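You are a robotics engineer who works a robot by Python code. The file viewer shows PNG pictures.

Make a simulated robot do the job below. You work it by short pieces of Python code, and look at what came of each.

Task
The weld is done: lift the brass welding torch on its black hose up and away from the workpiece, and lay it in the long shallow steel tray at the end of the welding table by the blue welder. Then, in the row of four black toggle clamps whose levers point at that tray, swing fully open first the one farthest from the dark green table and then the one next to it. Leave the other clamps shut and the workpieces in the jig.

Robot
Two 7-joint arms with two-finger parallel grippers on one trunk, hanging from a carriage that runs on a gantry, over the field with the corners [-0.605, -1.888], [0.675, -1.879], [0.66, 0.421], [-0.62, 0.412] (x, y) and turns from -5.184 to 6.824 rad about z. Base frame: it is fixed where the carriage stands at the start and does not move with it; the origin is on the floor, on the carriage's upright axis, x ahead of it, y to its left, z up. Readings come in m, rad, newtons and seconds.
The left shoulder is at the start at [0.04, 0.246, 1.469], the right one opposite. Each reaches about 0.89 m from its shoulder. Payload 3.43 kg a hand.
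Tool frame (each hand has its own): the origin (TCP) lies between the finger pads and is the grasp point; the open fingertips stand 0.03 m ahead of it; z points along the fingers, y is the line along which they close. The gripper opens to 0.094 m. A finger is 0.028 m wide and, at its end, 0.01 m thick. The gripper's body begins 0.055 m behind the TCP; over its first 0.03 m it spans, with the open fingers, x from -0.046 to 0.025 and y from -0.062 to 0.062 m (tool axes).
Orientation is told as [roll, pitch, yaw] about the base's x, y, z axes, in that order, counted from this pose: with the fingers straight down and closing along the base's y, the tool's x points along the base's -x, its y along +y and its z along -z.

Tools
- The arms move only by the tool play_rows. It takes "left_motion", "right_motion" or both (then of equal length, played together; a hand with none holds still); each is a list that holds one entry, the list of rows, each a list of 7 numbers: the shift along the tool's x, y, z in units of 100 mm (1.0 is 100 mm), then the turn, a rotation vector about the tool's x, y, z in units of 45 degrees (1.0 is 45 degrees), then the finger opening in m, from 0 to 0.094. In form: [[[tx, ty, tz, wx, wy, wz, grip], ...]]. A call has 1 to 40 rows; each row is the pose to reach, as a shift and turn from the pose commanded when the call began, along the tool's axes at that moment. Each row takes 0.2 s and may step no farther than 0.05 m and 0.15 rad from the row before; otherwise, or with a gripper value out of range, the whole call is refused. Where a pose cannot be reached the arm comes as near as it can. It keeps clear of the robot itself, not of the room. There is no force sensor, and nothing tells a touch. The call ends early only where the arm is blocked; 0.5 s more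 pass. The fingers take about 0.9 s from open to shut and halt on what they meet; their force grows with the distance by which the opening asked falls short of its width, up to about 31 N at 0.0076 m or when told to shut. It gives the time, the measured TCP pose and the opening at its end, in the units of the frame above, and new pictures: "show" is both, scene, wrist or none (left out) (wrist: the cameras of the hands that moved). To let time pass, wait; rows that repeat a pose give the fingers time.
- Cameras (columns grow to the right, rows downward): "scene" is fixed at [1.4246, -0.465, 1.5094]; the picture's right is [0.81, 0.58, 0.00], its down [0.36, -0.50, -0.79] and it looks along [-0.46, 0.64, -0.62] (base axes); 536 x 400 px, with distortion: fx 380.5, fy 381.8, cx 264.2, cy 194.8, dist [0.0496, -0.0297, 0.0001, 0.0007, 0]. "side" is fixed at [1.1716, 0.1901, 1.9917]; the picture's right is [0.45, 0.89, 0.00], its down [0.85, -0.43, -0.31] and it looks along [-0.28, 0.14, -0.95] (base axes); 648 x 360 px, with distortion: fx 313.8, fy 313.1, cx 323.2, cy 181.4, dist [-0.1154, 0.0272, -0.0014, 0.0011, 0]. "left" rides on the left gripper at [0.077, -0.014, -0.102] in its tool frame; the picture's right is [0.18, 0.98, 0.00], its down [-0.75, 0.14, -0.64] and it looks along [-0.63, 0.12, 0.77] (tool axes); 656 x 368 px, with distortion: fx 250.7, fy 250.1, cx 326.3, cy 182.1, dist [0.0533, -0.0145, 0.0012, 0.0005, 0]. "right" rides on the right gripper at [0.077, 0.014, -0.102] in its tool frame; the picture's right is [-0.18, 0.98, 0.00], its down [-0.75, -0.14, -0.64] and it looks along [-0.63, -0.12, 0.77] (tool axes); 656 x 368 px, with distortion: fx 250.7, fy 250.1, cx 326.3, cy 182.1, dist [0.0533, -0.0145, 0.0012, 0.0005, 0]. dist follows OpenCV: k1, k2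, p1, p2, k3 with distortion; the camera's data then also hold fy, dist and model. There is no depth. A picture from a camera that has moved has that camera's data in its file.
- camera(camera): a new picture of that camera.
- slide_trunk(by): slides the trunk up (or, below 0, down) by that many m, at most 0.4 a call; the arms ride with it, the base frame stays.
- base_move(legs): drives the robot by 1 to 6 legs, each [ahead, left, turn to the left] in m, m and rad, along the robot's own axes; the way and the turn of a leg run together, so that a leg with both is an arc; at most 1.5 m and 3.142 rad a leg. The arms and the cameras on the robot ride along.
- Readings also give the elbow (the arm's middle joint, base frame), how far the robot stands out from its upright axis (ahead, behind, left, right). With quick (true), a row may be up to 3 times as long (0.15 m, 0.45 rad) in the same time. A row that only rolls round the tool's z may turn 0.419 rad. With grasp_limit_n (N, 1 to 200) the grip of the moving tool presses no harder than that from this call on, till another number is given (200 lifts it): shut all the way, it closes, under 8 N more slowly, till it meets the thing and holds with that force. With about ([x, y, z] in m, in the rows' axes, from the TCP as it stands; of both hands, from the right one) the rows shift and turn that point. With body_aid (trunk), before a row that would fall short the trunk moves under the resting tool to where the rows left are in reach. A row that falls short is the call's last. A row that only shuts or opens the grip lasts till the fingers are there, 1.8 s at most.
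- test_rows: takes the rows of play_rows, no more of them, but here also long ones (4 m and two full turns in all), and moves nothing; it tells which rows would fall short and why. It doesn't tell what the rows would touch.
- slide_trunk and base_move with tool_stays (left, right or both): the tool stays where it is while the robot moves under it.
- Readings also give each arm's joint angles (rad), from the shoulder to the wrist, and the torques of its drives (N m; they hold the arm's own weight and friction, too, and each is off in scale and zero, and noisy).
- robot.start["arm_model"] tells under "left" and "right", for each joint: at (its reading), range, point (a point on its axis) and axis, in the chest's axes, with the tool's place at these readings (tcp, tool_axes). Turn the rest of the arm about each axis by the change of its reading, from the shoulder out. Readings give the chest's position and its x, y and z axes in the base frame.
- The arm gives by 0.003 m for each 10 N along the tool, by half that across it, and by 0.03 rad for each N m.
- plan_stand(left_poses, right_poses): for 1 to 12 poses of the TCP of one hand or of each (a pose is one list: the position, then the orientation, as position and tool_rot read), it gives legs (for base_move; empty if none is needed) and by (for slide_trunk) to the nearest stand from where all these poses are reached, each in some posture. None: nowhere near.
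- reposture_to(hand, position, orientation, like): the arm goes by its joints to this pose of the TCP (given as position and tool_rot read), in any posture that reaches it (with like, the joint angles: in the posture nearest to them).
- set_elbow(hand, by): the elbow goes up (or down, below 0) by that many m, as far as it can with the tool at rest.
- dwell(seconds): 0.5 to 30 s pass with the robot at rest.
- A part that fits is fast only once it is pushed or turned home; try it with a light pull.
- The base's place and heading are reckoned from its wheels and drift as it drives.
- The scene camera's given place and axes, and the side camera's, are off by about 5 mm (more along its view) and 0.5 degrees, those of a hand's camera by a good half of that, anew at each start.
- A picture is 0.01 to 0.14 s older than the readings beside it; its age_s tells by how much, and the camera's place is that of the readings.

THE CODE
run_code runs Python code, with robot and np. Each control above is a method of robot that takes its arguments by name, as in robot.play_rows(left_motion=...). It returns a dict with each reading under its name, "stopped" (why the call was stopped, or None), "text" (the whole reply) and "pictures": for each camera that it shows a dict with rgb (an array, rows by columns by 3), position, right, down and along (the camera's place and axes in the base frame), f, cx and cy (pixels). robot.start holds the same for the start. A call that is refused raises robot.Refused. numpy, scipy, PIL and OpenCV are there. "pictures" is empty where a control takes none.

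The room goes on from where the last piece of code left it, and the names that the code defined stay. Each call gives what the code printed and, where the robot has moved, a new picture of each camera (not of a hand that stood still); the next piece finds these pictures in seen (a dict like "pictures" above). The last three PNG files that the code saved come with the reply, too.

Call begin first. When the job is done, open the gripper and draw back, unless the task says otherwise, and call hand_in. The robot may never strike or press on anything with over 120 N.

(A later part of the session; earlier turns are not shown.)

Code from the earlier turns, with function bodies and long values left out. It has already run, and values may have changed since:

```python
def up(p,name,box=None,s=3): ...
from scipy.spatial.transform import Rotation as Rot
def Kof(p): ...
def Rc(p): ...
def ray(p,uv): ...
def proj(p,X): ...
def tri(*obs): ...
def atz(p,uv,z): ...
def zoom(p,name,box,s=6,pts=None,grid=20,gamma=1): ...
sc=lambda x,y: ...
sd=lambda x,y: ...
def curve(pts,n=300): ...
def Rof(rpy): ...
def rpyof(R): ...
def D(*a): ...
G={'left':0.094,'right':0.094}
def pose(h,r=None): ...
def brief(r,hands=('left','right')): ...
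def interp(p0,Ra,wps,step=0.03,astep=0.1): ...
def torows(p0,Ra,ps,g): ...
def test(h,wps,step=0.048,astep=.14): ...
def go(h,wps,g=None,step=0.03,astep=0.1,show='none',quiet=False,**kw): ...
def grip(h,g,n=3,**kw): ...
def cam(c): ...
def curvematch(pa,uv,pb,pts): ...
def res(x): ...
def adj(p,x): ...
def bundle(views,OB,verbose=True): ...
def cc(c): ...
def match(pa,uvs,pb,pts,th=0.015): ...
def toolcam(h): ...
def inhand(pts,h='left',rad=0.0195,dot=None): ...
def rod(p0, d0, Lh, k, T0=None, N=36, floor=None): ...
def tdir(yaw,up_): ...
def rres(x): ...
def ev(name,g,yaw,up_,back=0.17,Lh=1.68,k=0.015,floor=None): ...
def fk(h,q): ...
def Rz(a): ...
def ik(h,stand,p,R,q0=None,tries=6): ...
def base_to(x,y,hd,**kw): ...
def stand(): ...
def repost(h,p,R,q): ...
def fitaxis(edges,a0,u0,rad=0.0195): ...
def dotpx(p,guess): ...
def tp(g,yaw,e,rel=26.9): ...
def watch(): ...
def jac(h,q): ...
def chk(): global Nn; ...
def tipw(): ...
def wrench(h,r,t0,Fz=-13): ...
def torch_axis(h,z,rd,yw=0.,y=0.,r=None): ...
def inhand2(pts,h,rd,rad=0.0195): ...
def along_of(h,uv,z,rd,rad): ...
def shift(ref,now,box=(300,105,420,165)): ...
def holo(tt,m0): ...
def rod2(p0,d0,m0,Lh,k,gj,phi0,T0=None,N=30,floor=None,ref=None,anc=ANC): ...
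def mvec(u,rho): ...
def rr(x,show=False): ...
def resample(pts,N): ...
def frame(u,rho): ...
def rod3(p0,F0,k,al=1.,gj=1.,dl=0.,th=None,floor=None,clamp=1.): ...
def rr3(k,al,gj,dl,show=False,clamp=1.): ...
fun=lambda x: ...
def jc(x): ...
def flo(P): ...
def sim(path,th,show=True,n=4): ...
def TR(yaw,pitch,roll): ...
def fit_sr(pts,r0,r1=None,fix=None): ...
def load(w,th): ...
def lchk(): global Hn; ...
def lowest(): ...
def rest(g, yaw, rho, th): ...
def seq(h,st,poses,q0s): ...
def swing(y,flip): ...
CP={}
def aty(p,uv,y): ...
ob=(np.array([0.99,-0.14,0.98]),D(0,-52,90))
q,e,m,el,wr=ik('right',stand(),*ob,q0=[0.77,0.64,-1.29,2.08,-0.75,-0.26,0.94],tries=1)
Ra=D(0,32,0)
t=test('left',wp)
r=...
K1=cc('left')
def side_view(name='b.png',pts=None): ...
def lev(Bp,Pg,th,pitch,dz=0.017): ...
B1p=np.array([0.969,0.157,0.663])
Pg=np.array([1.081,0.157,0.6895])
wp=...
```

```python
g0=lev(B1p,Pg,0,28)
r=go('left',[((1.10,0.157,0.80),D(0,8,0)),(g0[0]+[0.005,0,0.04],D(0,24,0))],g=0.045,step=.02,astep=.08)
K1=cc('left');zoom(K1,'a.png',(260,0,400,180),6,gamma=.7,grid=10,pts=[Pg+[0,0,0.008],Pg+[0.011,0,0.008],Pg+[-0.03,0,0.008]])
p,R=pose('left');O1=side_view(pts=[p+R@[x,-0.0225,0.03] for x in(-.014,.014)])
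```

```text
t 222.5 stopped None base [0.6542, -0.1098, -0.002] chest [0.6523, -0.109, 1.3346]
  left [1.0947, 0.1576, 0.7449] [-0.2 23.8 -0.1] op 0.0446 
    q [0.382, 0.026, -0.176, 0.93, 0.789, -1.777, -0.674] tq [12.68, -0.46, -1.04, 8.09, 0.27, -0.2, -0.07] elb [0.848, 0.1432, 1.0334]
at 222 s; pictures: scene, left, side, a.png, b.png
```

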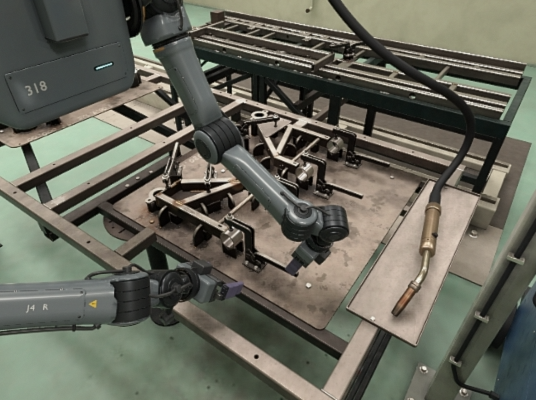

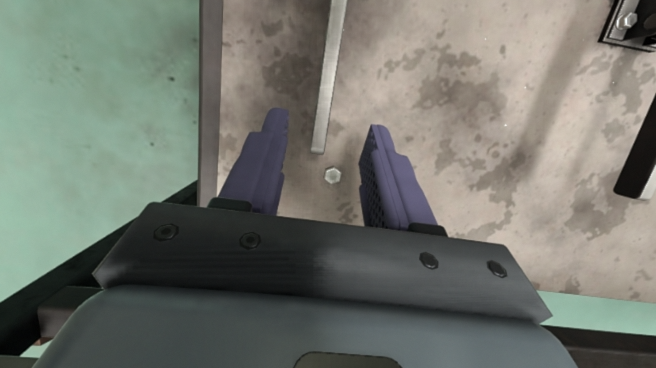

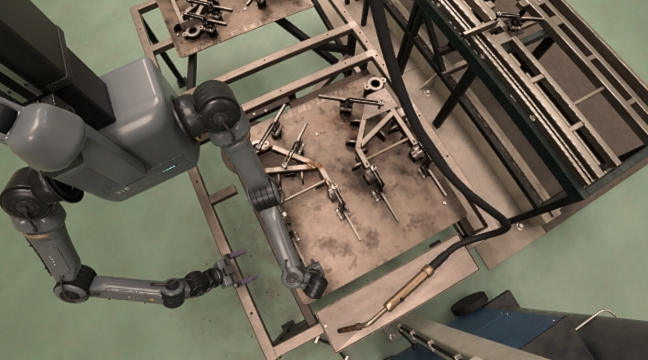

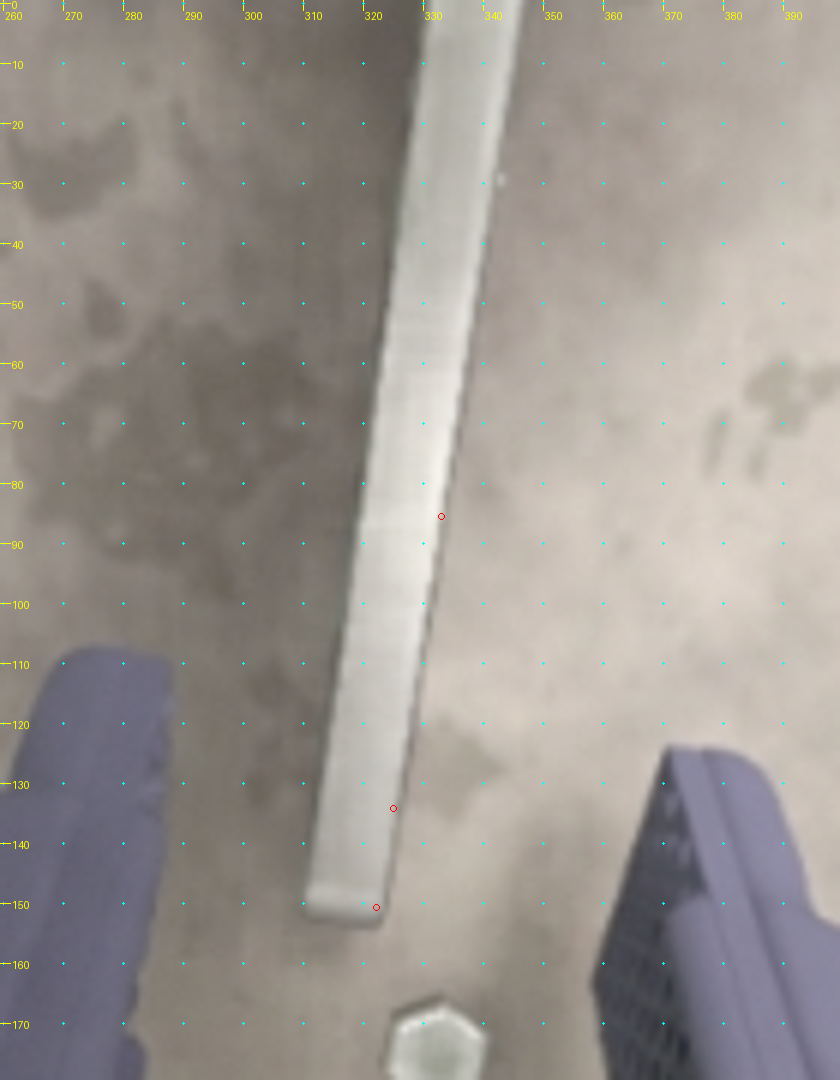

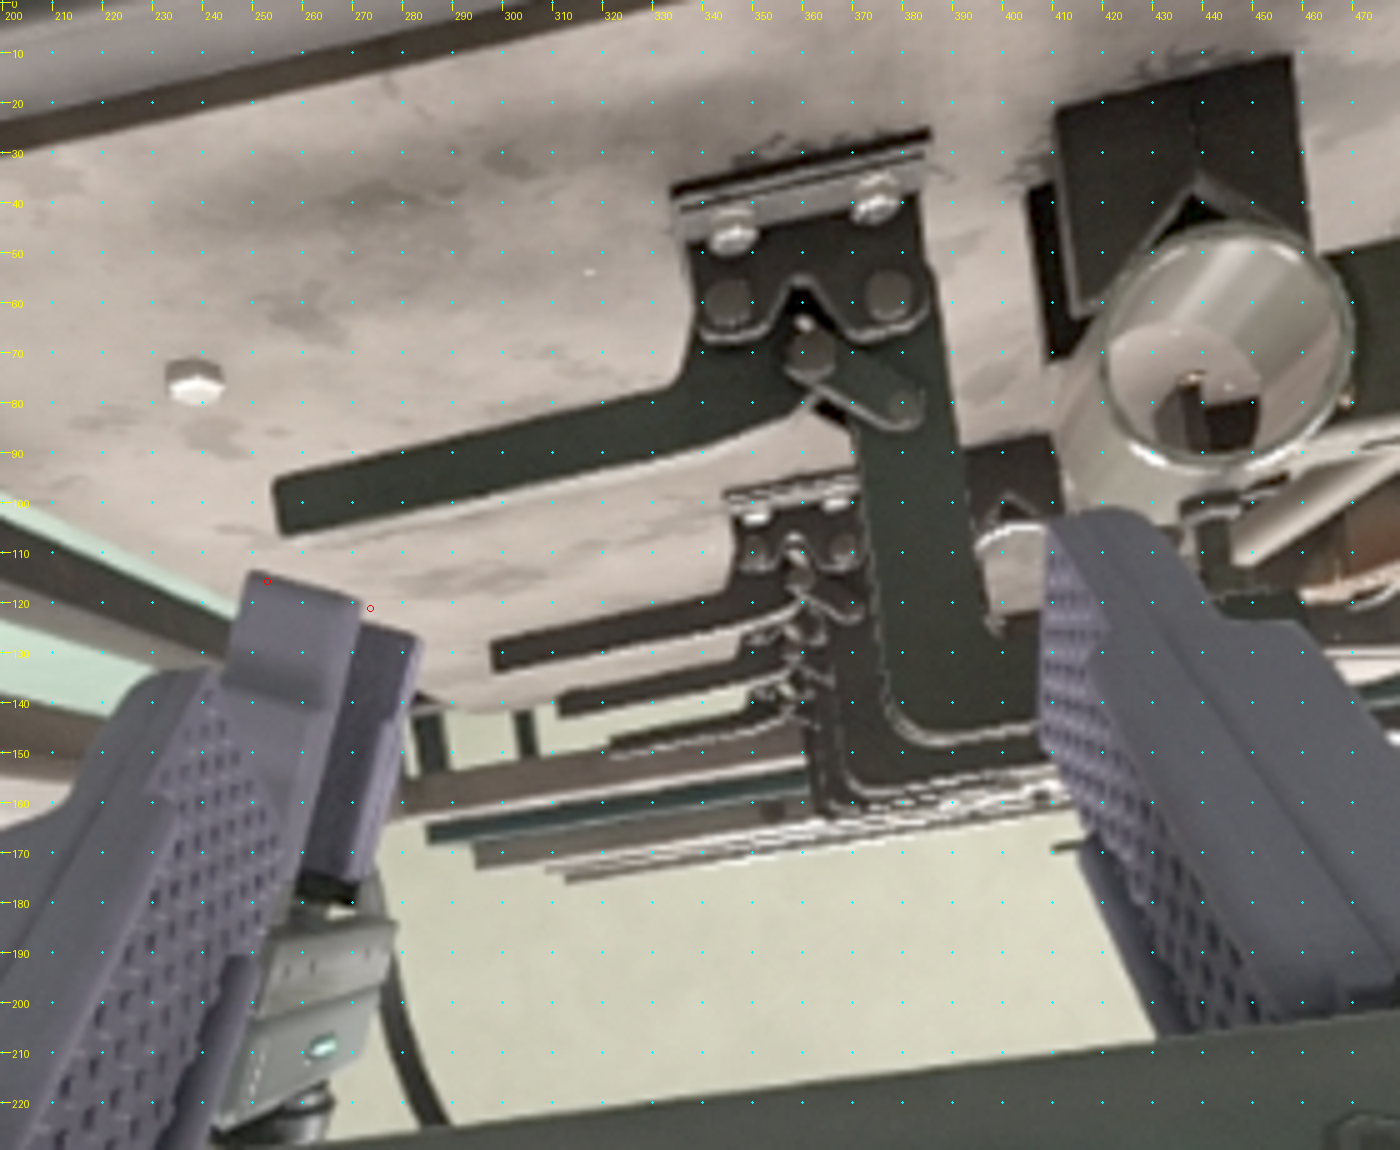

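```python
print(B1p,Pg,G)
print(pose('left'))
```

```text
[0.969 0.157 0.663] [1.081  0.157  0.6895] {'left': 0.045, 'right': 0.094}
(array([1.0947, 0.1576, 0.7449]), array([[-0.9151,  0.0004, -0.4032],
       [ 0.0018,  1.    , -0.0032],
       [ 0.4032, -0.0037, -0.9151]]))
at 222 s; pictures: none, as the robot has not moved
```

```python
B1p=np.array([0.969,0.1535,0.663]);Pg=np.array([1.081,0.1535,0.6895])
tip=np.array([[1.092,0.1535,0.698],[1.092,0.1535,0.683],[1.05,0.1535,0.698]])
p=cc('left');zoom(p,'a.png',(200,60,460,330),4,pts=tip,gamma=.7)
side_view('b.png',pts=tip)
p=cc('scene');zoom(p,'c.png',(0,0,536,400),2,grid=0)
print(lev(B1p,Pg,0,28))
```

```text
(array([1.089 , 0.1535, 0.7045]), array([[-0.8829,  0.    , -0.4695],
       [ 0.    ,  1.    ,  0.    ],
       [ 0.4695,  0.    , -0.8829]]))
at 222 s; pictures: a.png, b.png, c.png
```

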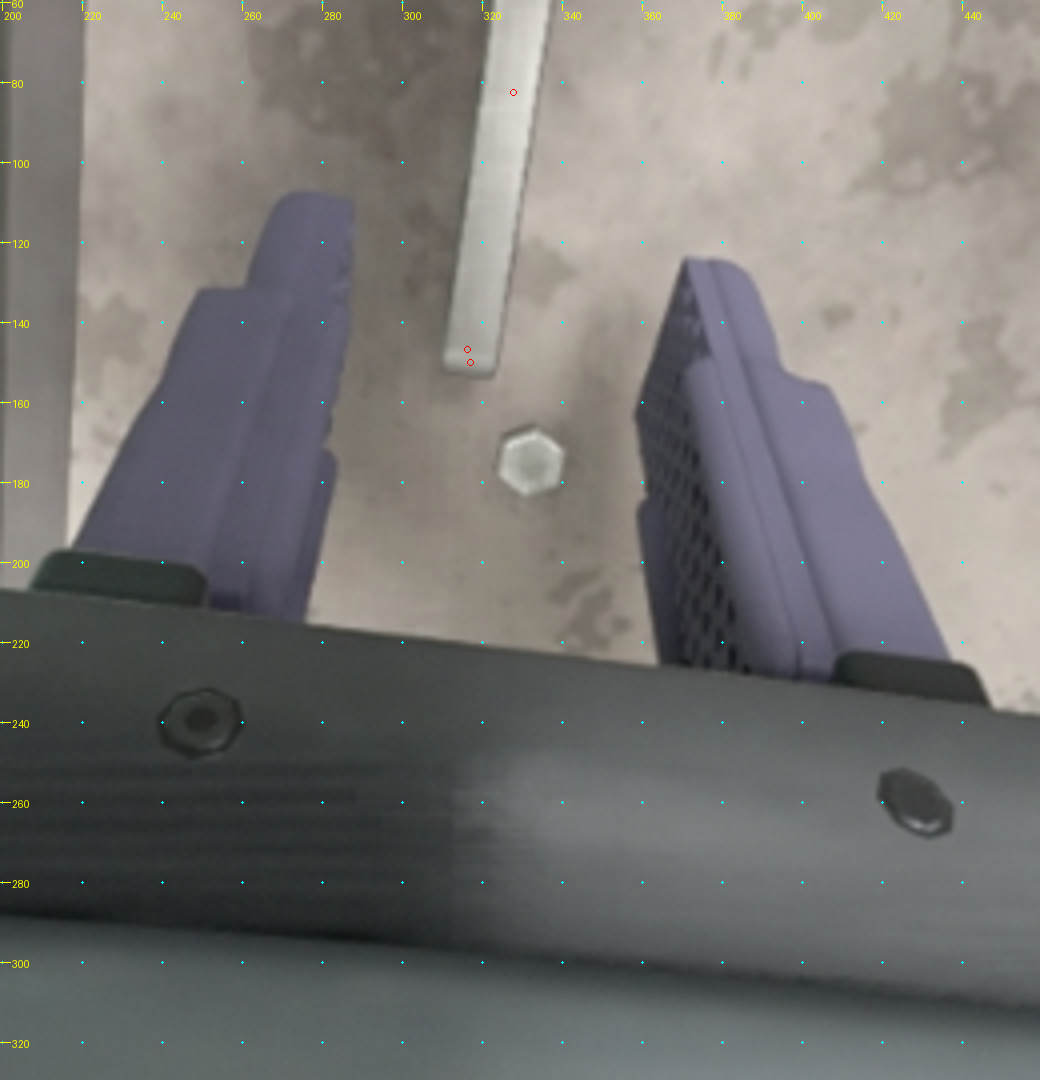

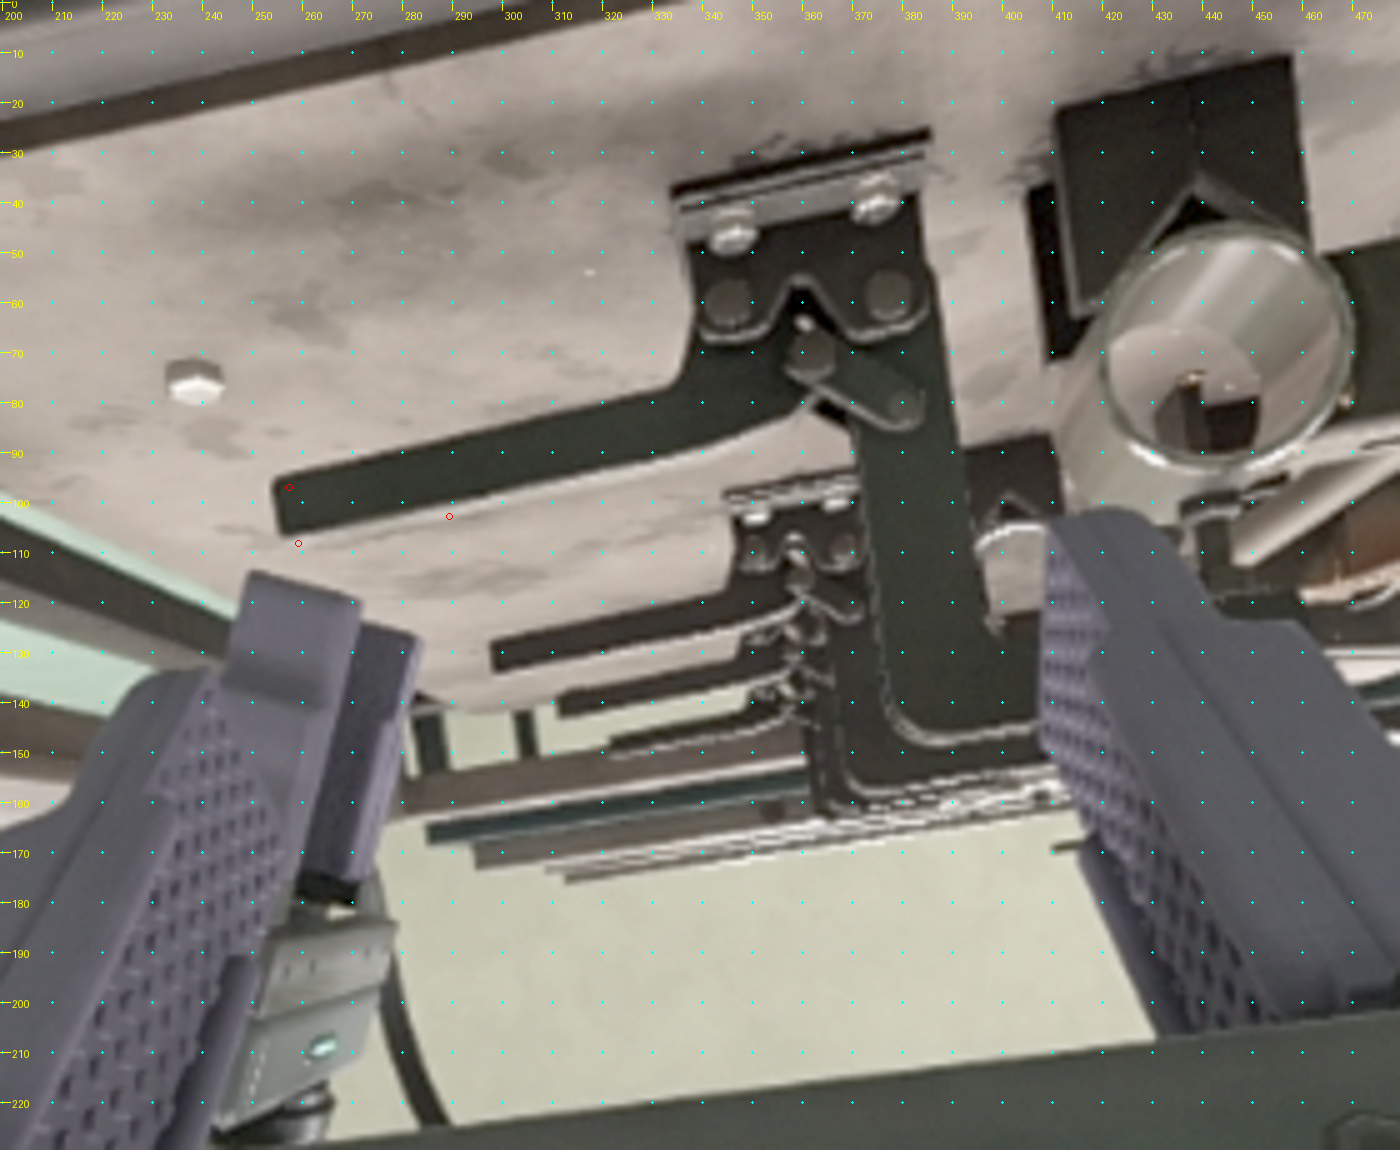

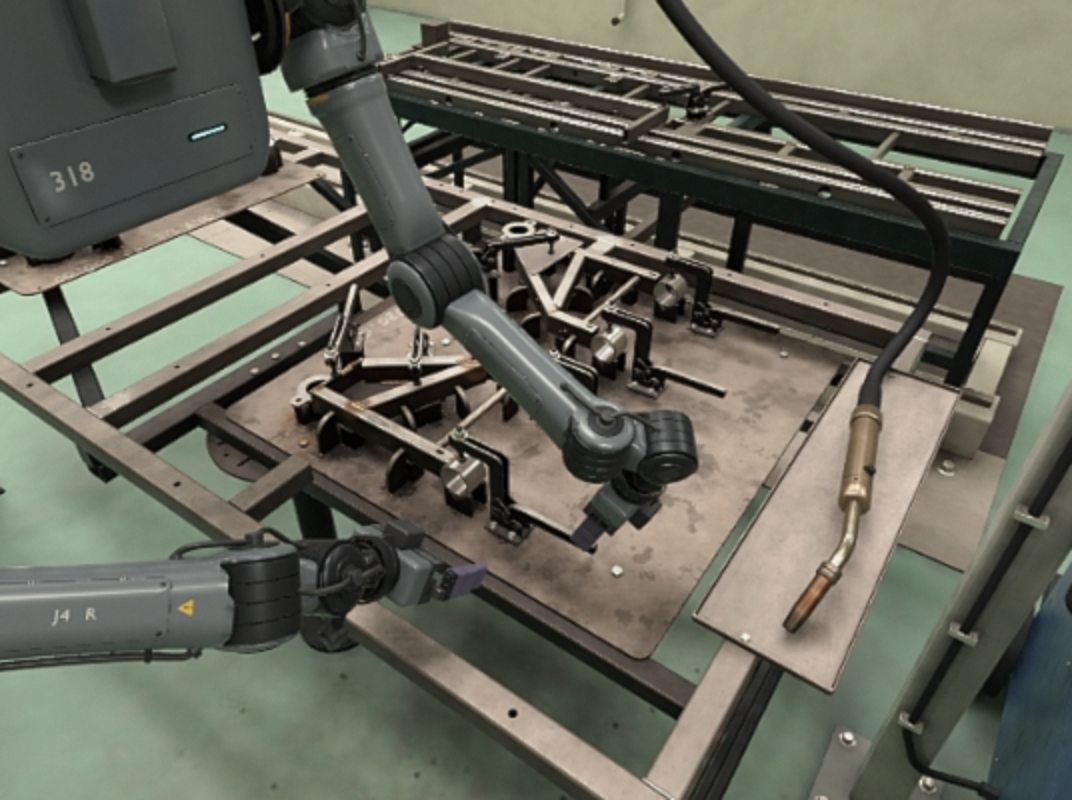

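```python
p0,R0_=lev(B1p,Pg,0,28)
wps=[(p0+np.array([0.006,0,0.022]),R0_),(p0,R0_)]
t=test('left',wps)
if 'every row' in t['text']:
    go('left',wps,g=0.035,step=0.012,astep=0.04)
    p=cc('left');zoom(p,'a.png',(200,30,460,260),4,pts=tip,gamma=.7)
    side_view('b.png',pts=tip)
```

```text
every row is in reach
t 223.7 stopped None base [0.6543, -0.1098, -0.002] chest [0.6525, -0.109, 1.3346]
  left [1.0877, 0.1527, 0.7035] [ 0.1 28.3 -0.1] op 0.0347 
    q [0.492, -0.035, -0.056, 0.62, 0.656, -1.613, -0.597] tq [13.71, -1.52, -1.63, 7.63, 0.31, -0.23, -0.04] elb [0.877, 0.1253, 1.0511]
at 224 s; pictures: scene, left, side, a.png, b.png
```

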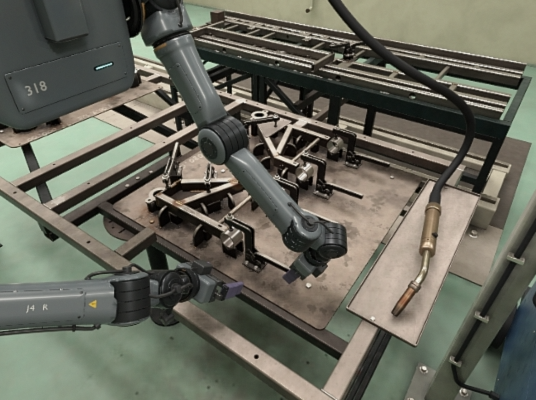

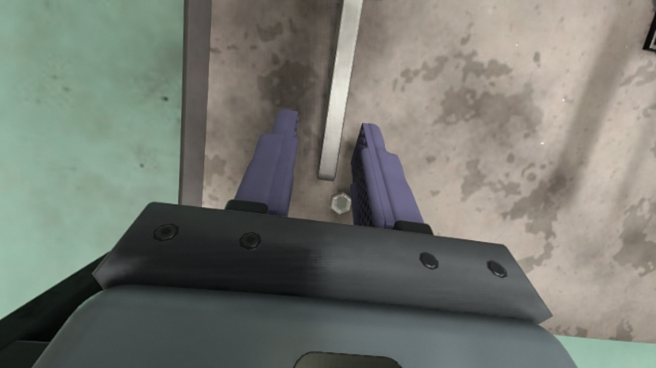

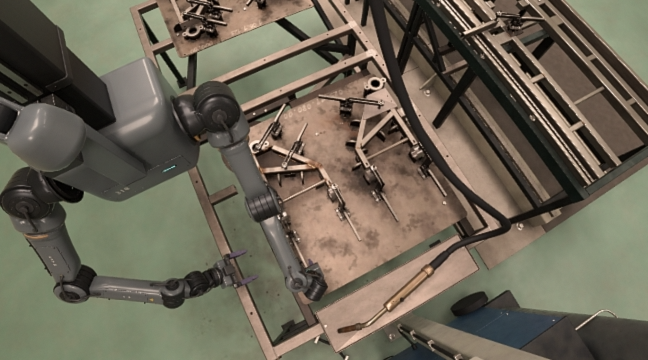

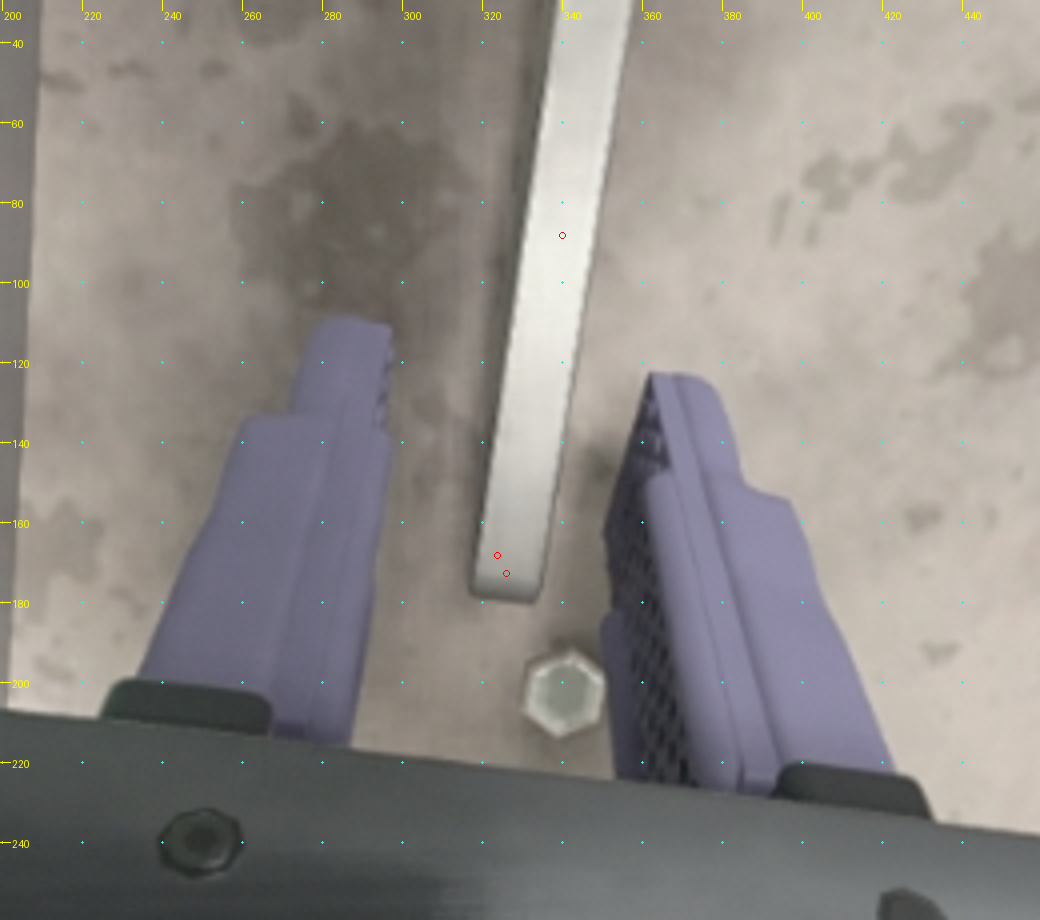

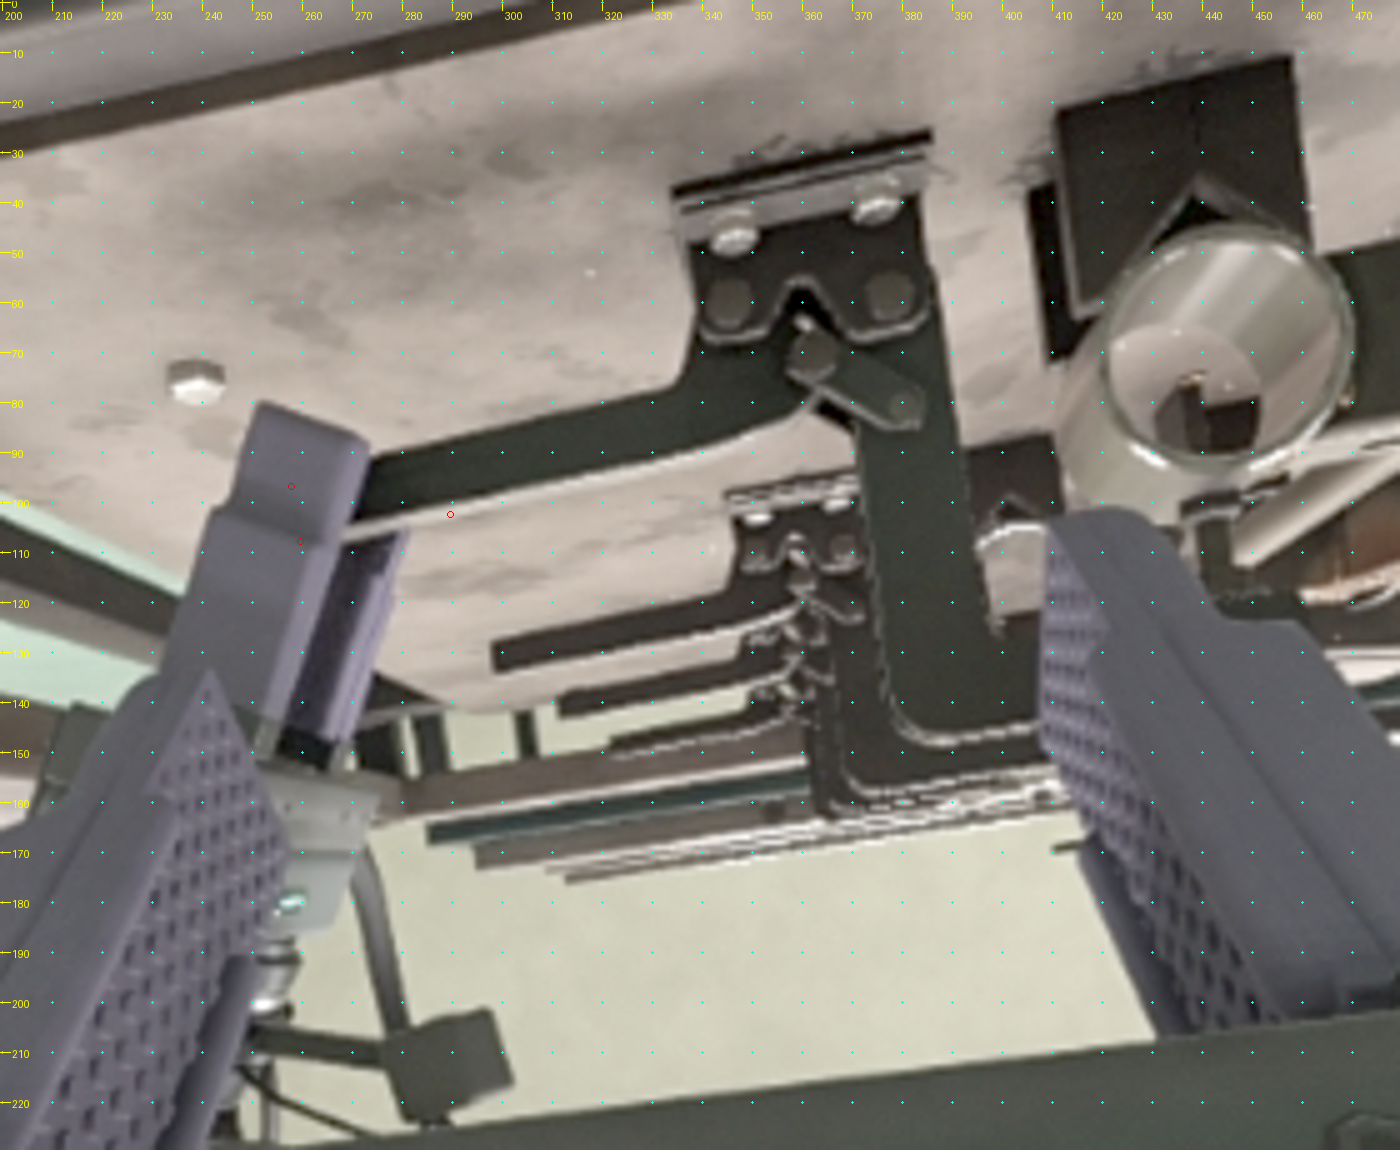

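```python
go('left',[lev(B1p,Pg,0,28)],step=0.01,quiet=True)
grip('left',0.0,2)
side_view('a.png')
go('left',[lev(B1p,Pg,th,28-0.3*th) for th in (2,4,6,8,10)],step=0.01,astep=0.04)
side_view('b.png')
p=cc('left');zoom(p,'c.png',(200,30,460,260),4,gamma=.7)
```

```text
t 225.0 stopped None base [0.6543, -0.1098, -0.002] chest [0.6527, -0.1087, 1.3346]
  left [1.0895, 0.1528, 0.7055] [ 0.1 28.   0.3] op 0.0096 
    q [0.494, -0.033, -0.052, 0.62, 0.658, -1.613, -0.597] tq [13.51, -3.5, -1.43, 6.96, 0.14, -0.67, -0.18] elb [0.8801, 0.1277, 1.0508]
t 226.4 stopped None base [0.6543, -0.1098, -0.002] chest [0.6531, -0.1084, 1.3361]
  left [1.084, 0.1538, 0.7216] [ 0.1 24.1  0.5] op 0.0096 
    q [0.368, -0.005, -0.127, 0.878, 0.764, -1.696, -0.661] tq [11.98, -1.45, -1.69, 7.13, 0.1, -1.43, -0.25] elb [0.8456, 0.1318, 1.031]
at 226 s; pictures: scene, left, side, a.png, b.png, c.png
```

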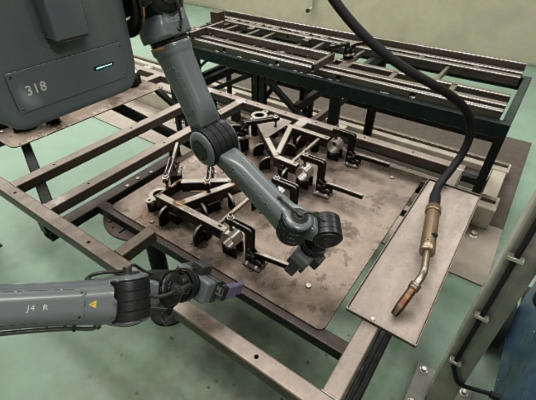

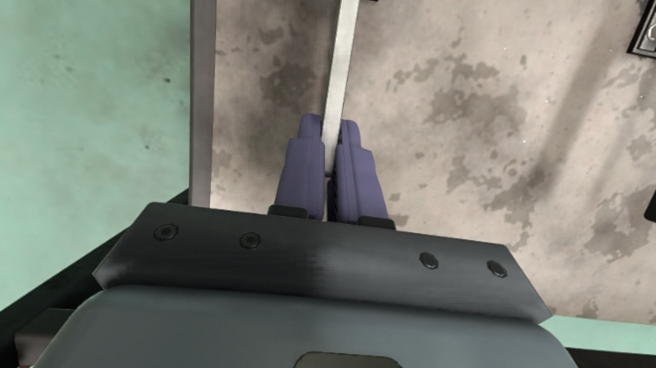

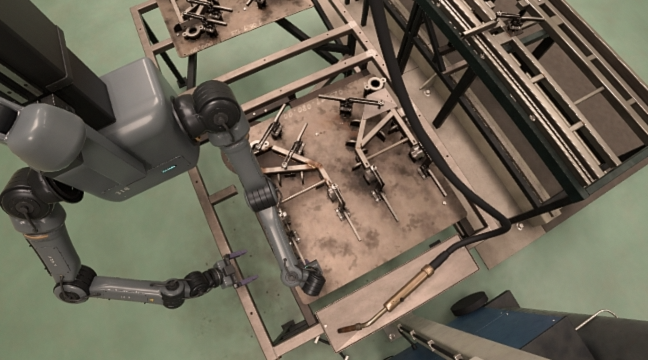

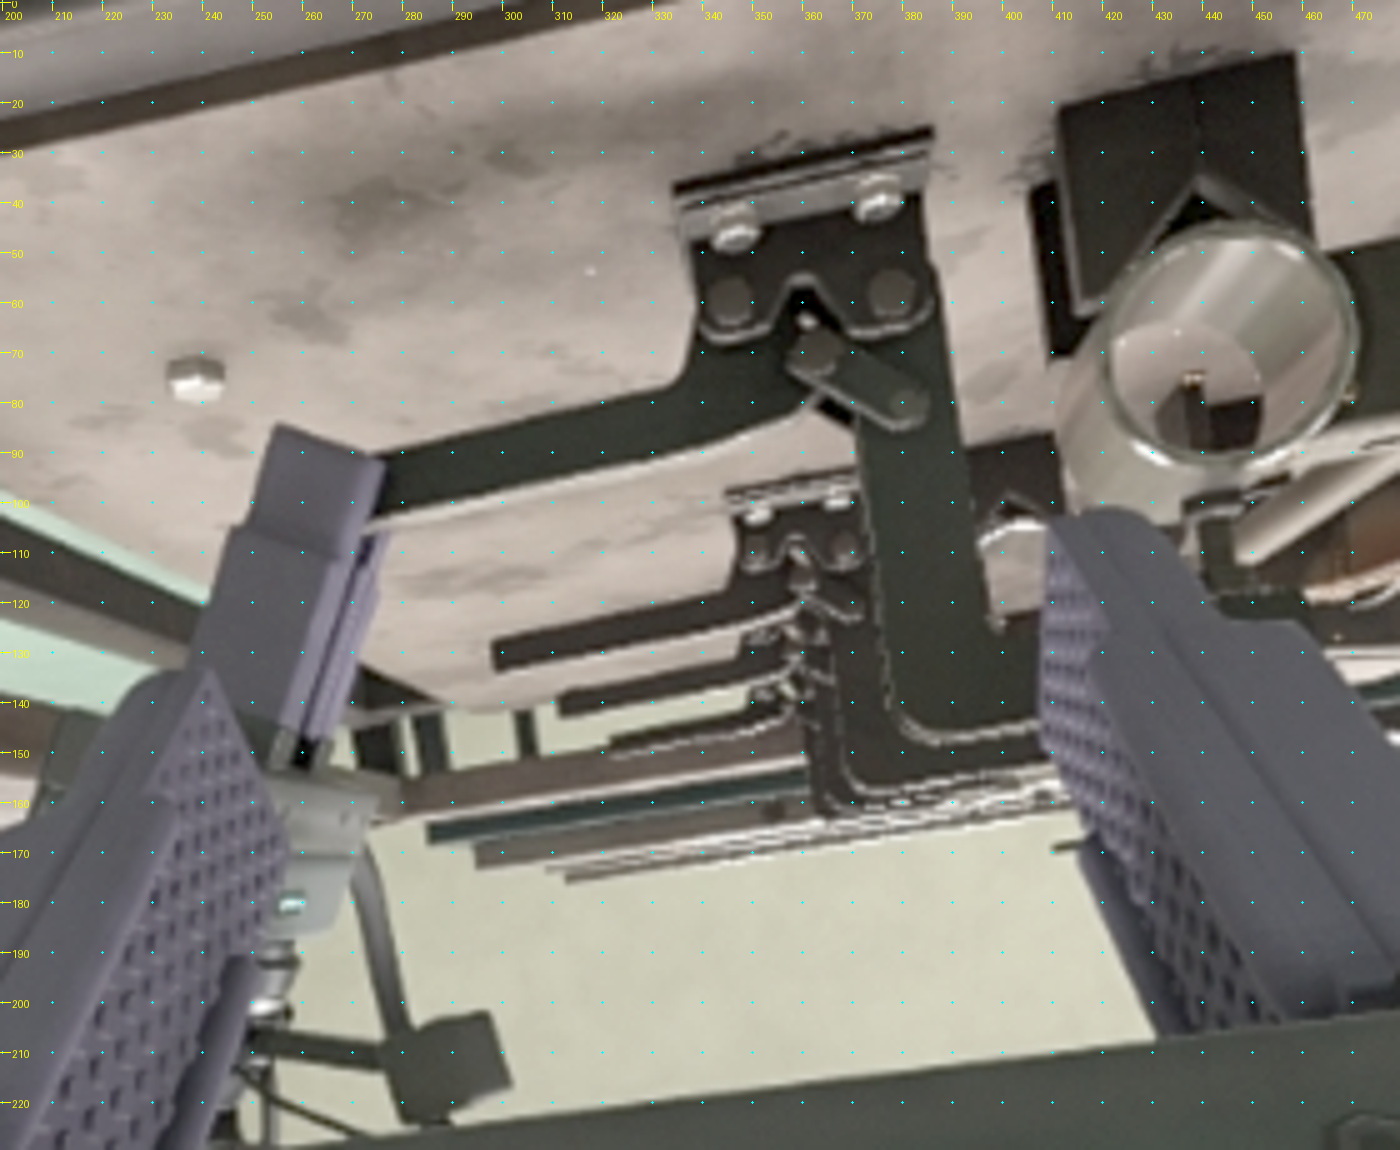

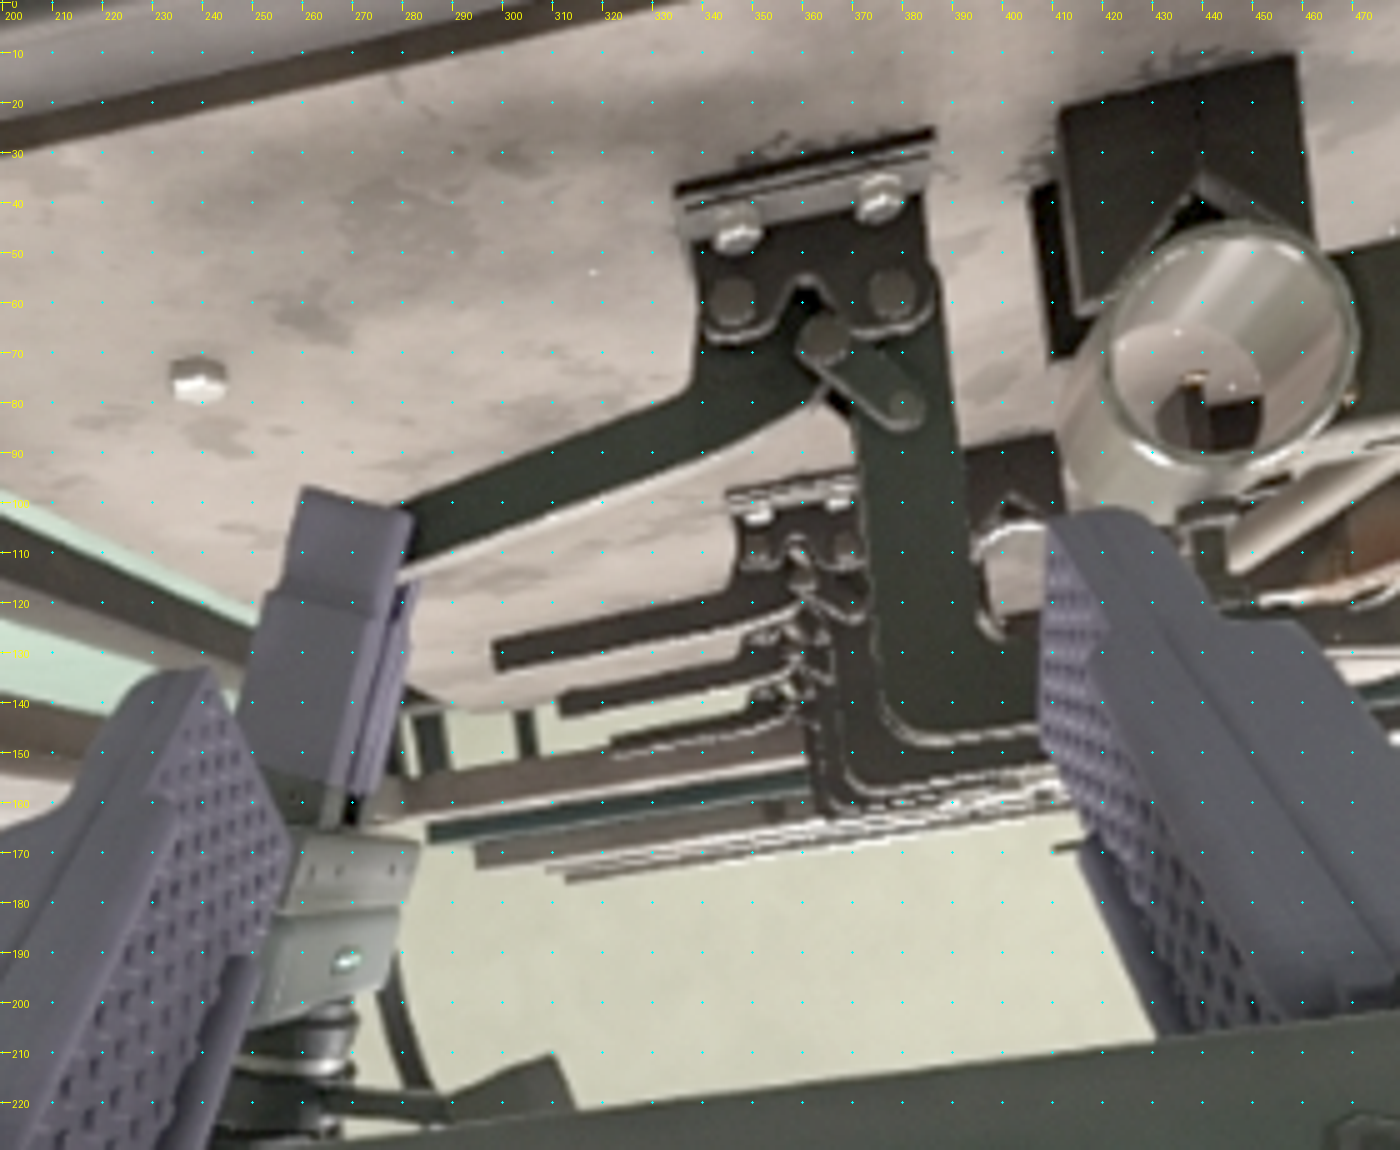

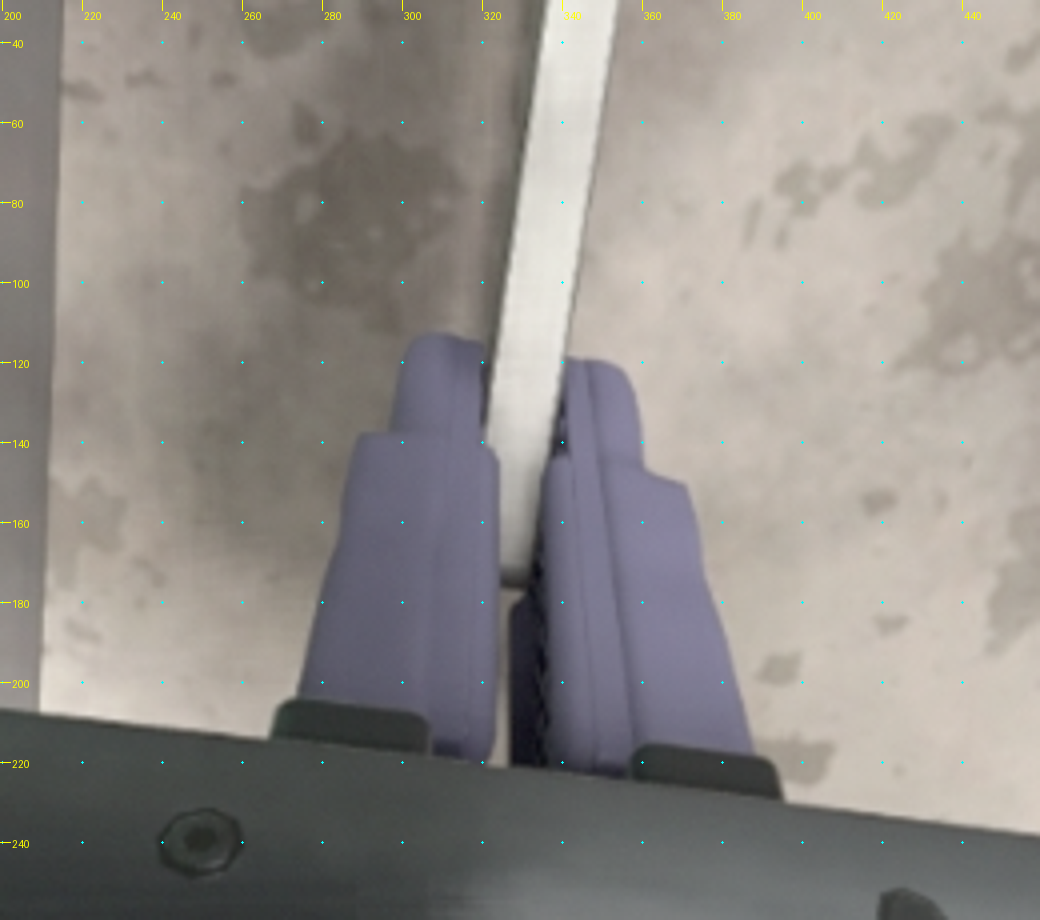

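```python
wps=[lev(B1p,Pg,th,25-0.3*(th-10)) for th in (12,14,16,18,20,22)]
t=test('left',wps)
if 'every row' in t['text']:
    go('left',wps,step=0.01,astep=0.04)
    print('target',wps[-1][0])
    side_view('b.png')
    p=cc('left');zoom(p,'c.png',(200,0,460,260),4,gamma=.7)
```

```text
every row is in reach
t 228.4 stopped None base [0.6543, -0.1098, -0.002] chest [0.6532, -0.1088, 1.3369]
  left [1.0689, 0.1533, 0.7474] [ 0.  21.5  0.3] op 0.0096 
    q [0.297, 0.059, -0.272, 1.058, 1.033, -1.82, -0.838] tq [10.16, -0.31, -1.34, 6.86, -0.1, -0.84, -0.45] elb [0.8201, 0.1484, 1.0196]
target [1.0691 0.1535 0.7454]
at 228 s; pictures: scene, left, side, b.png, c.png
```

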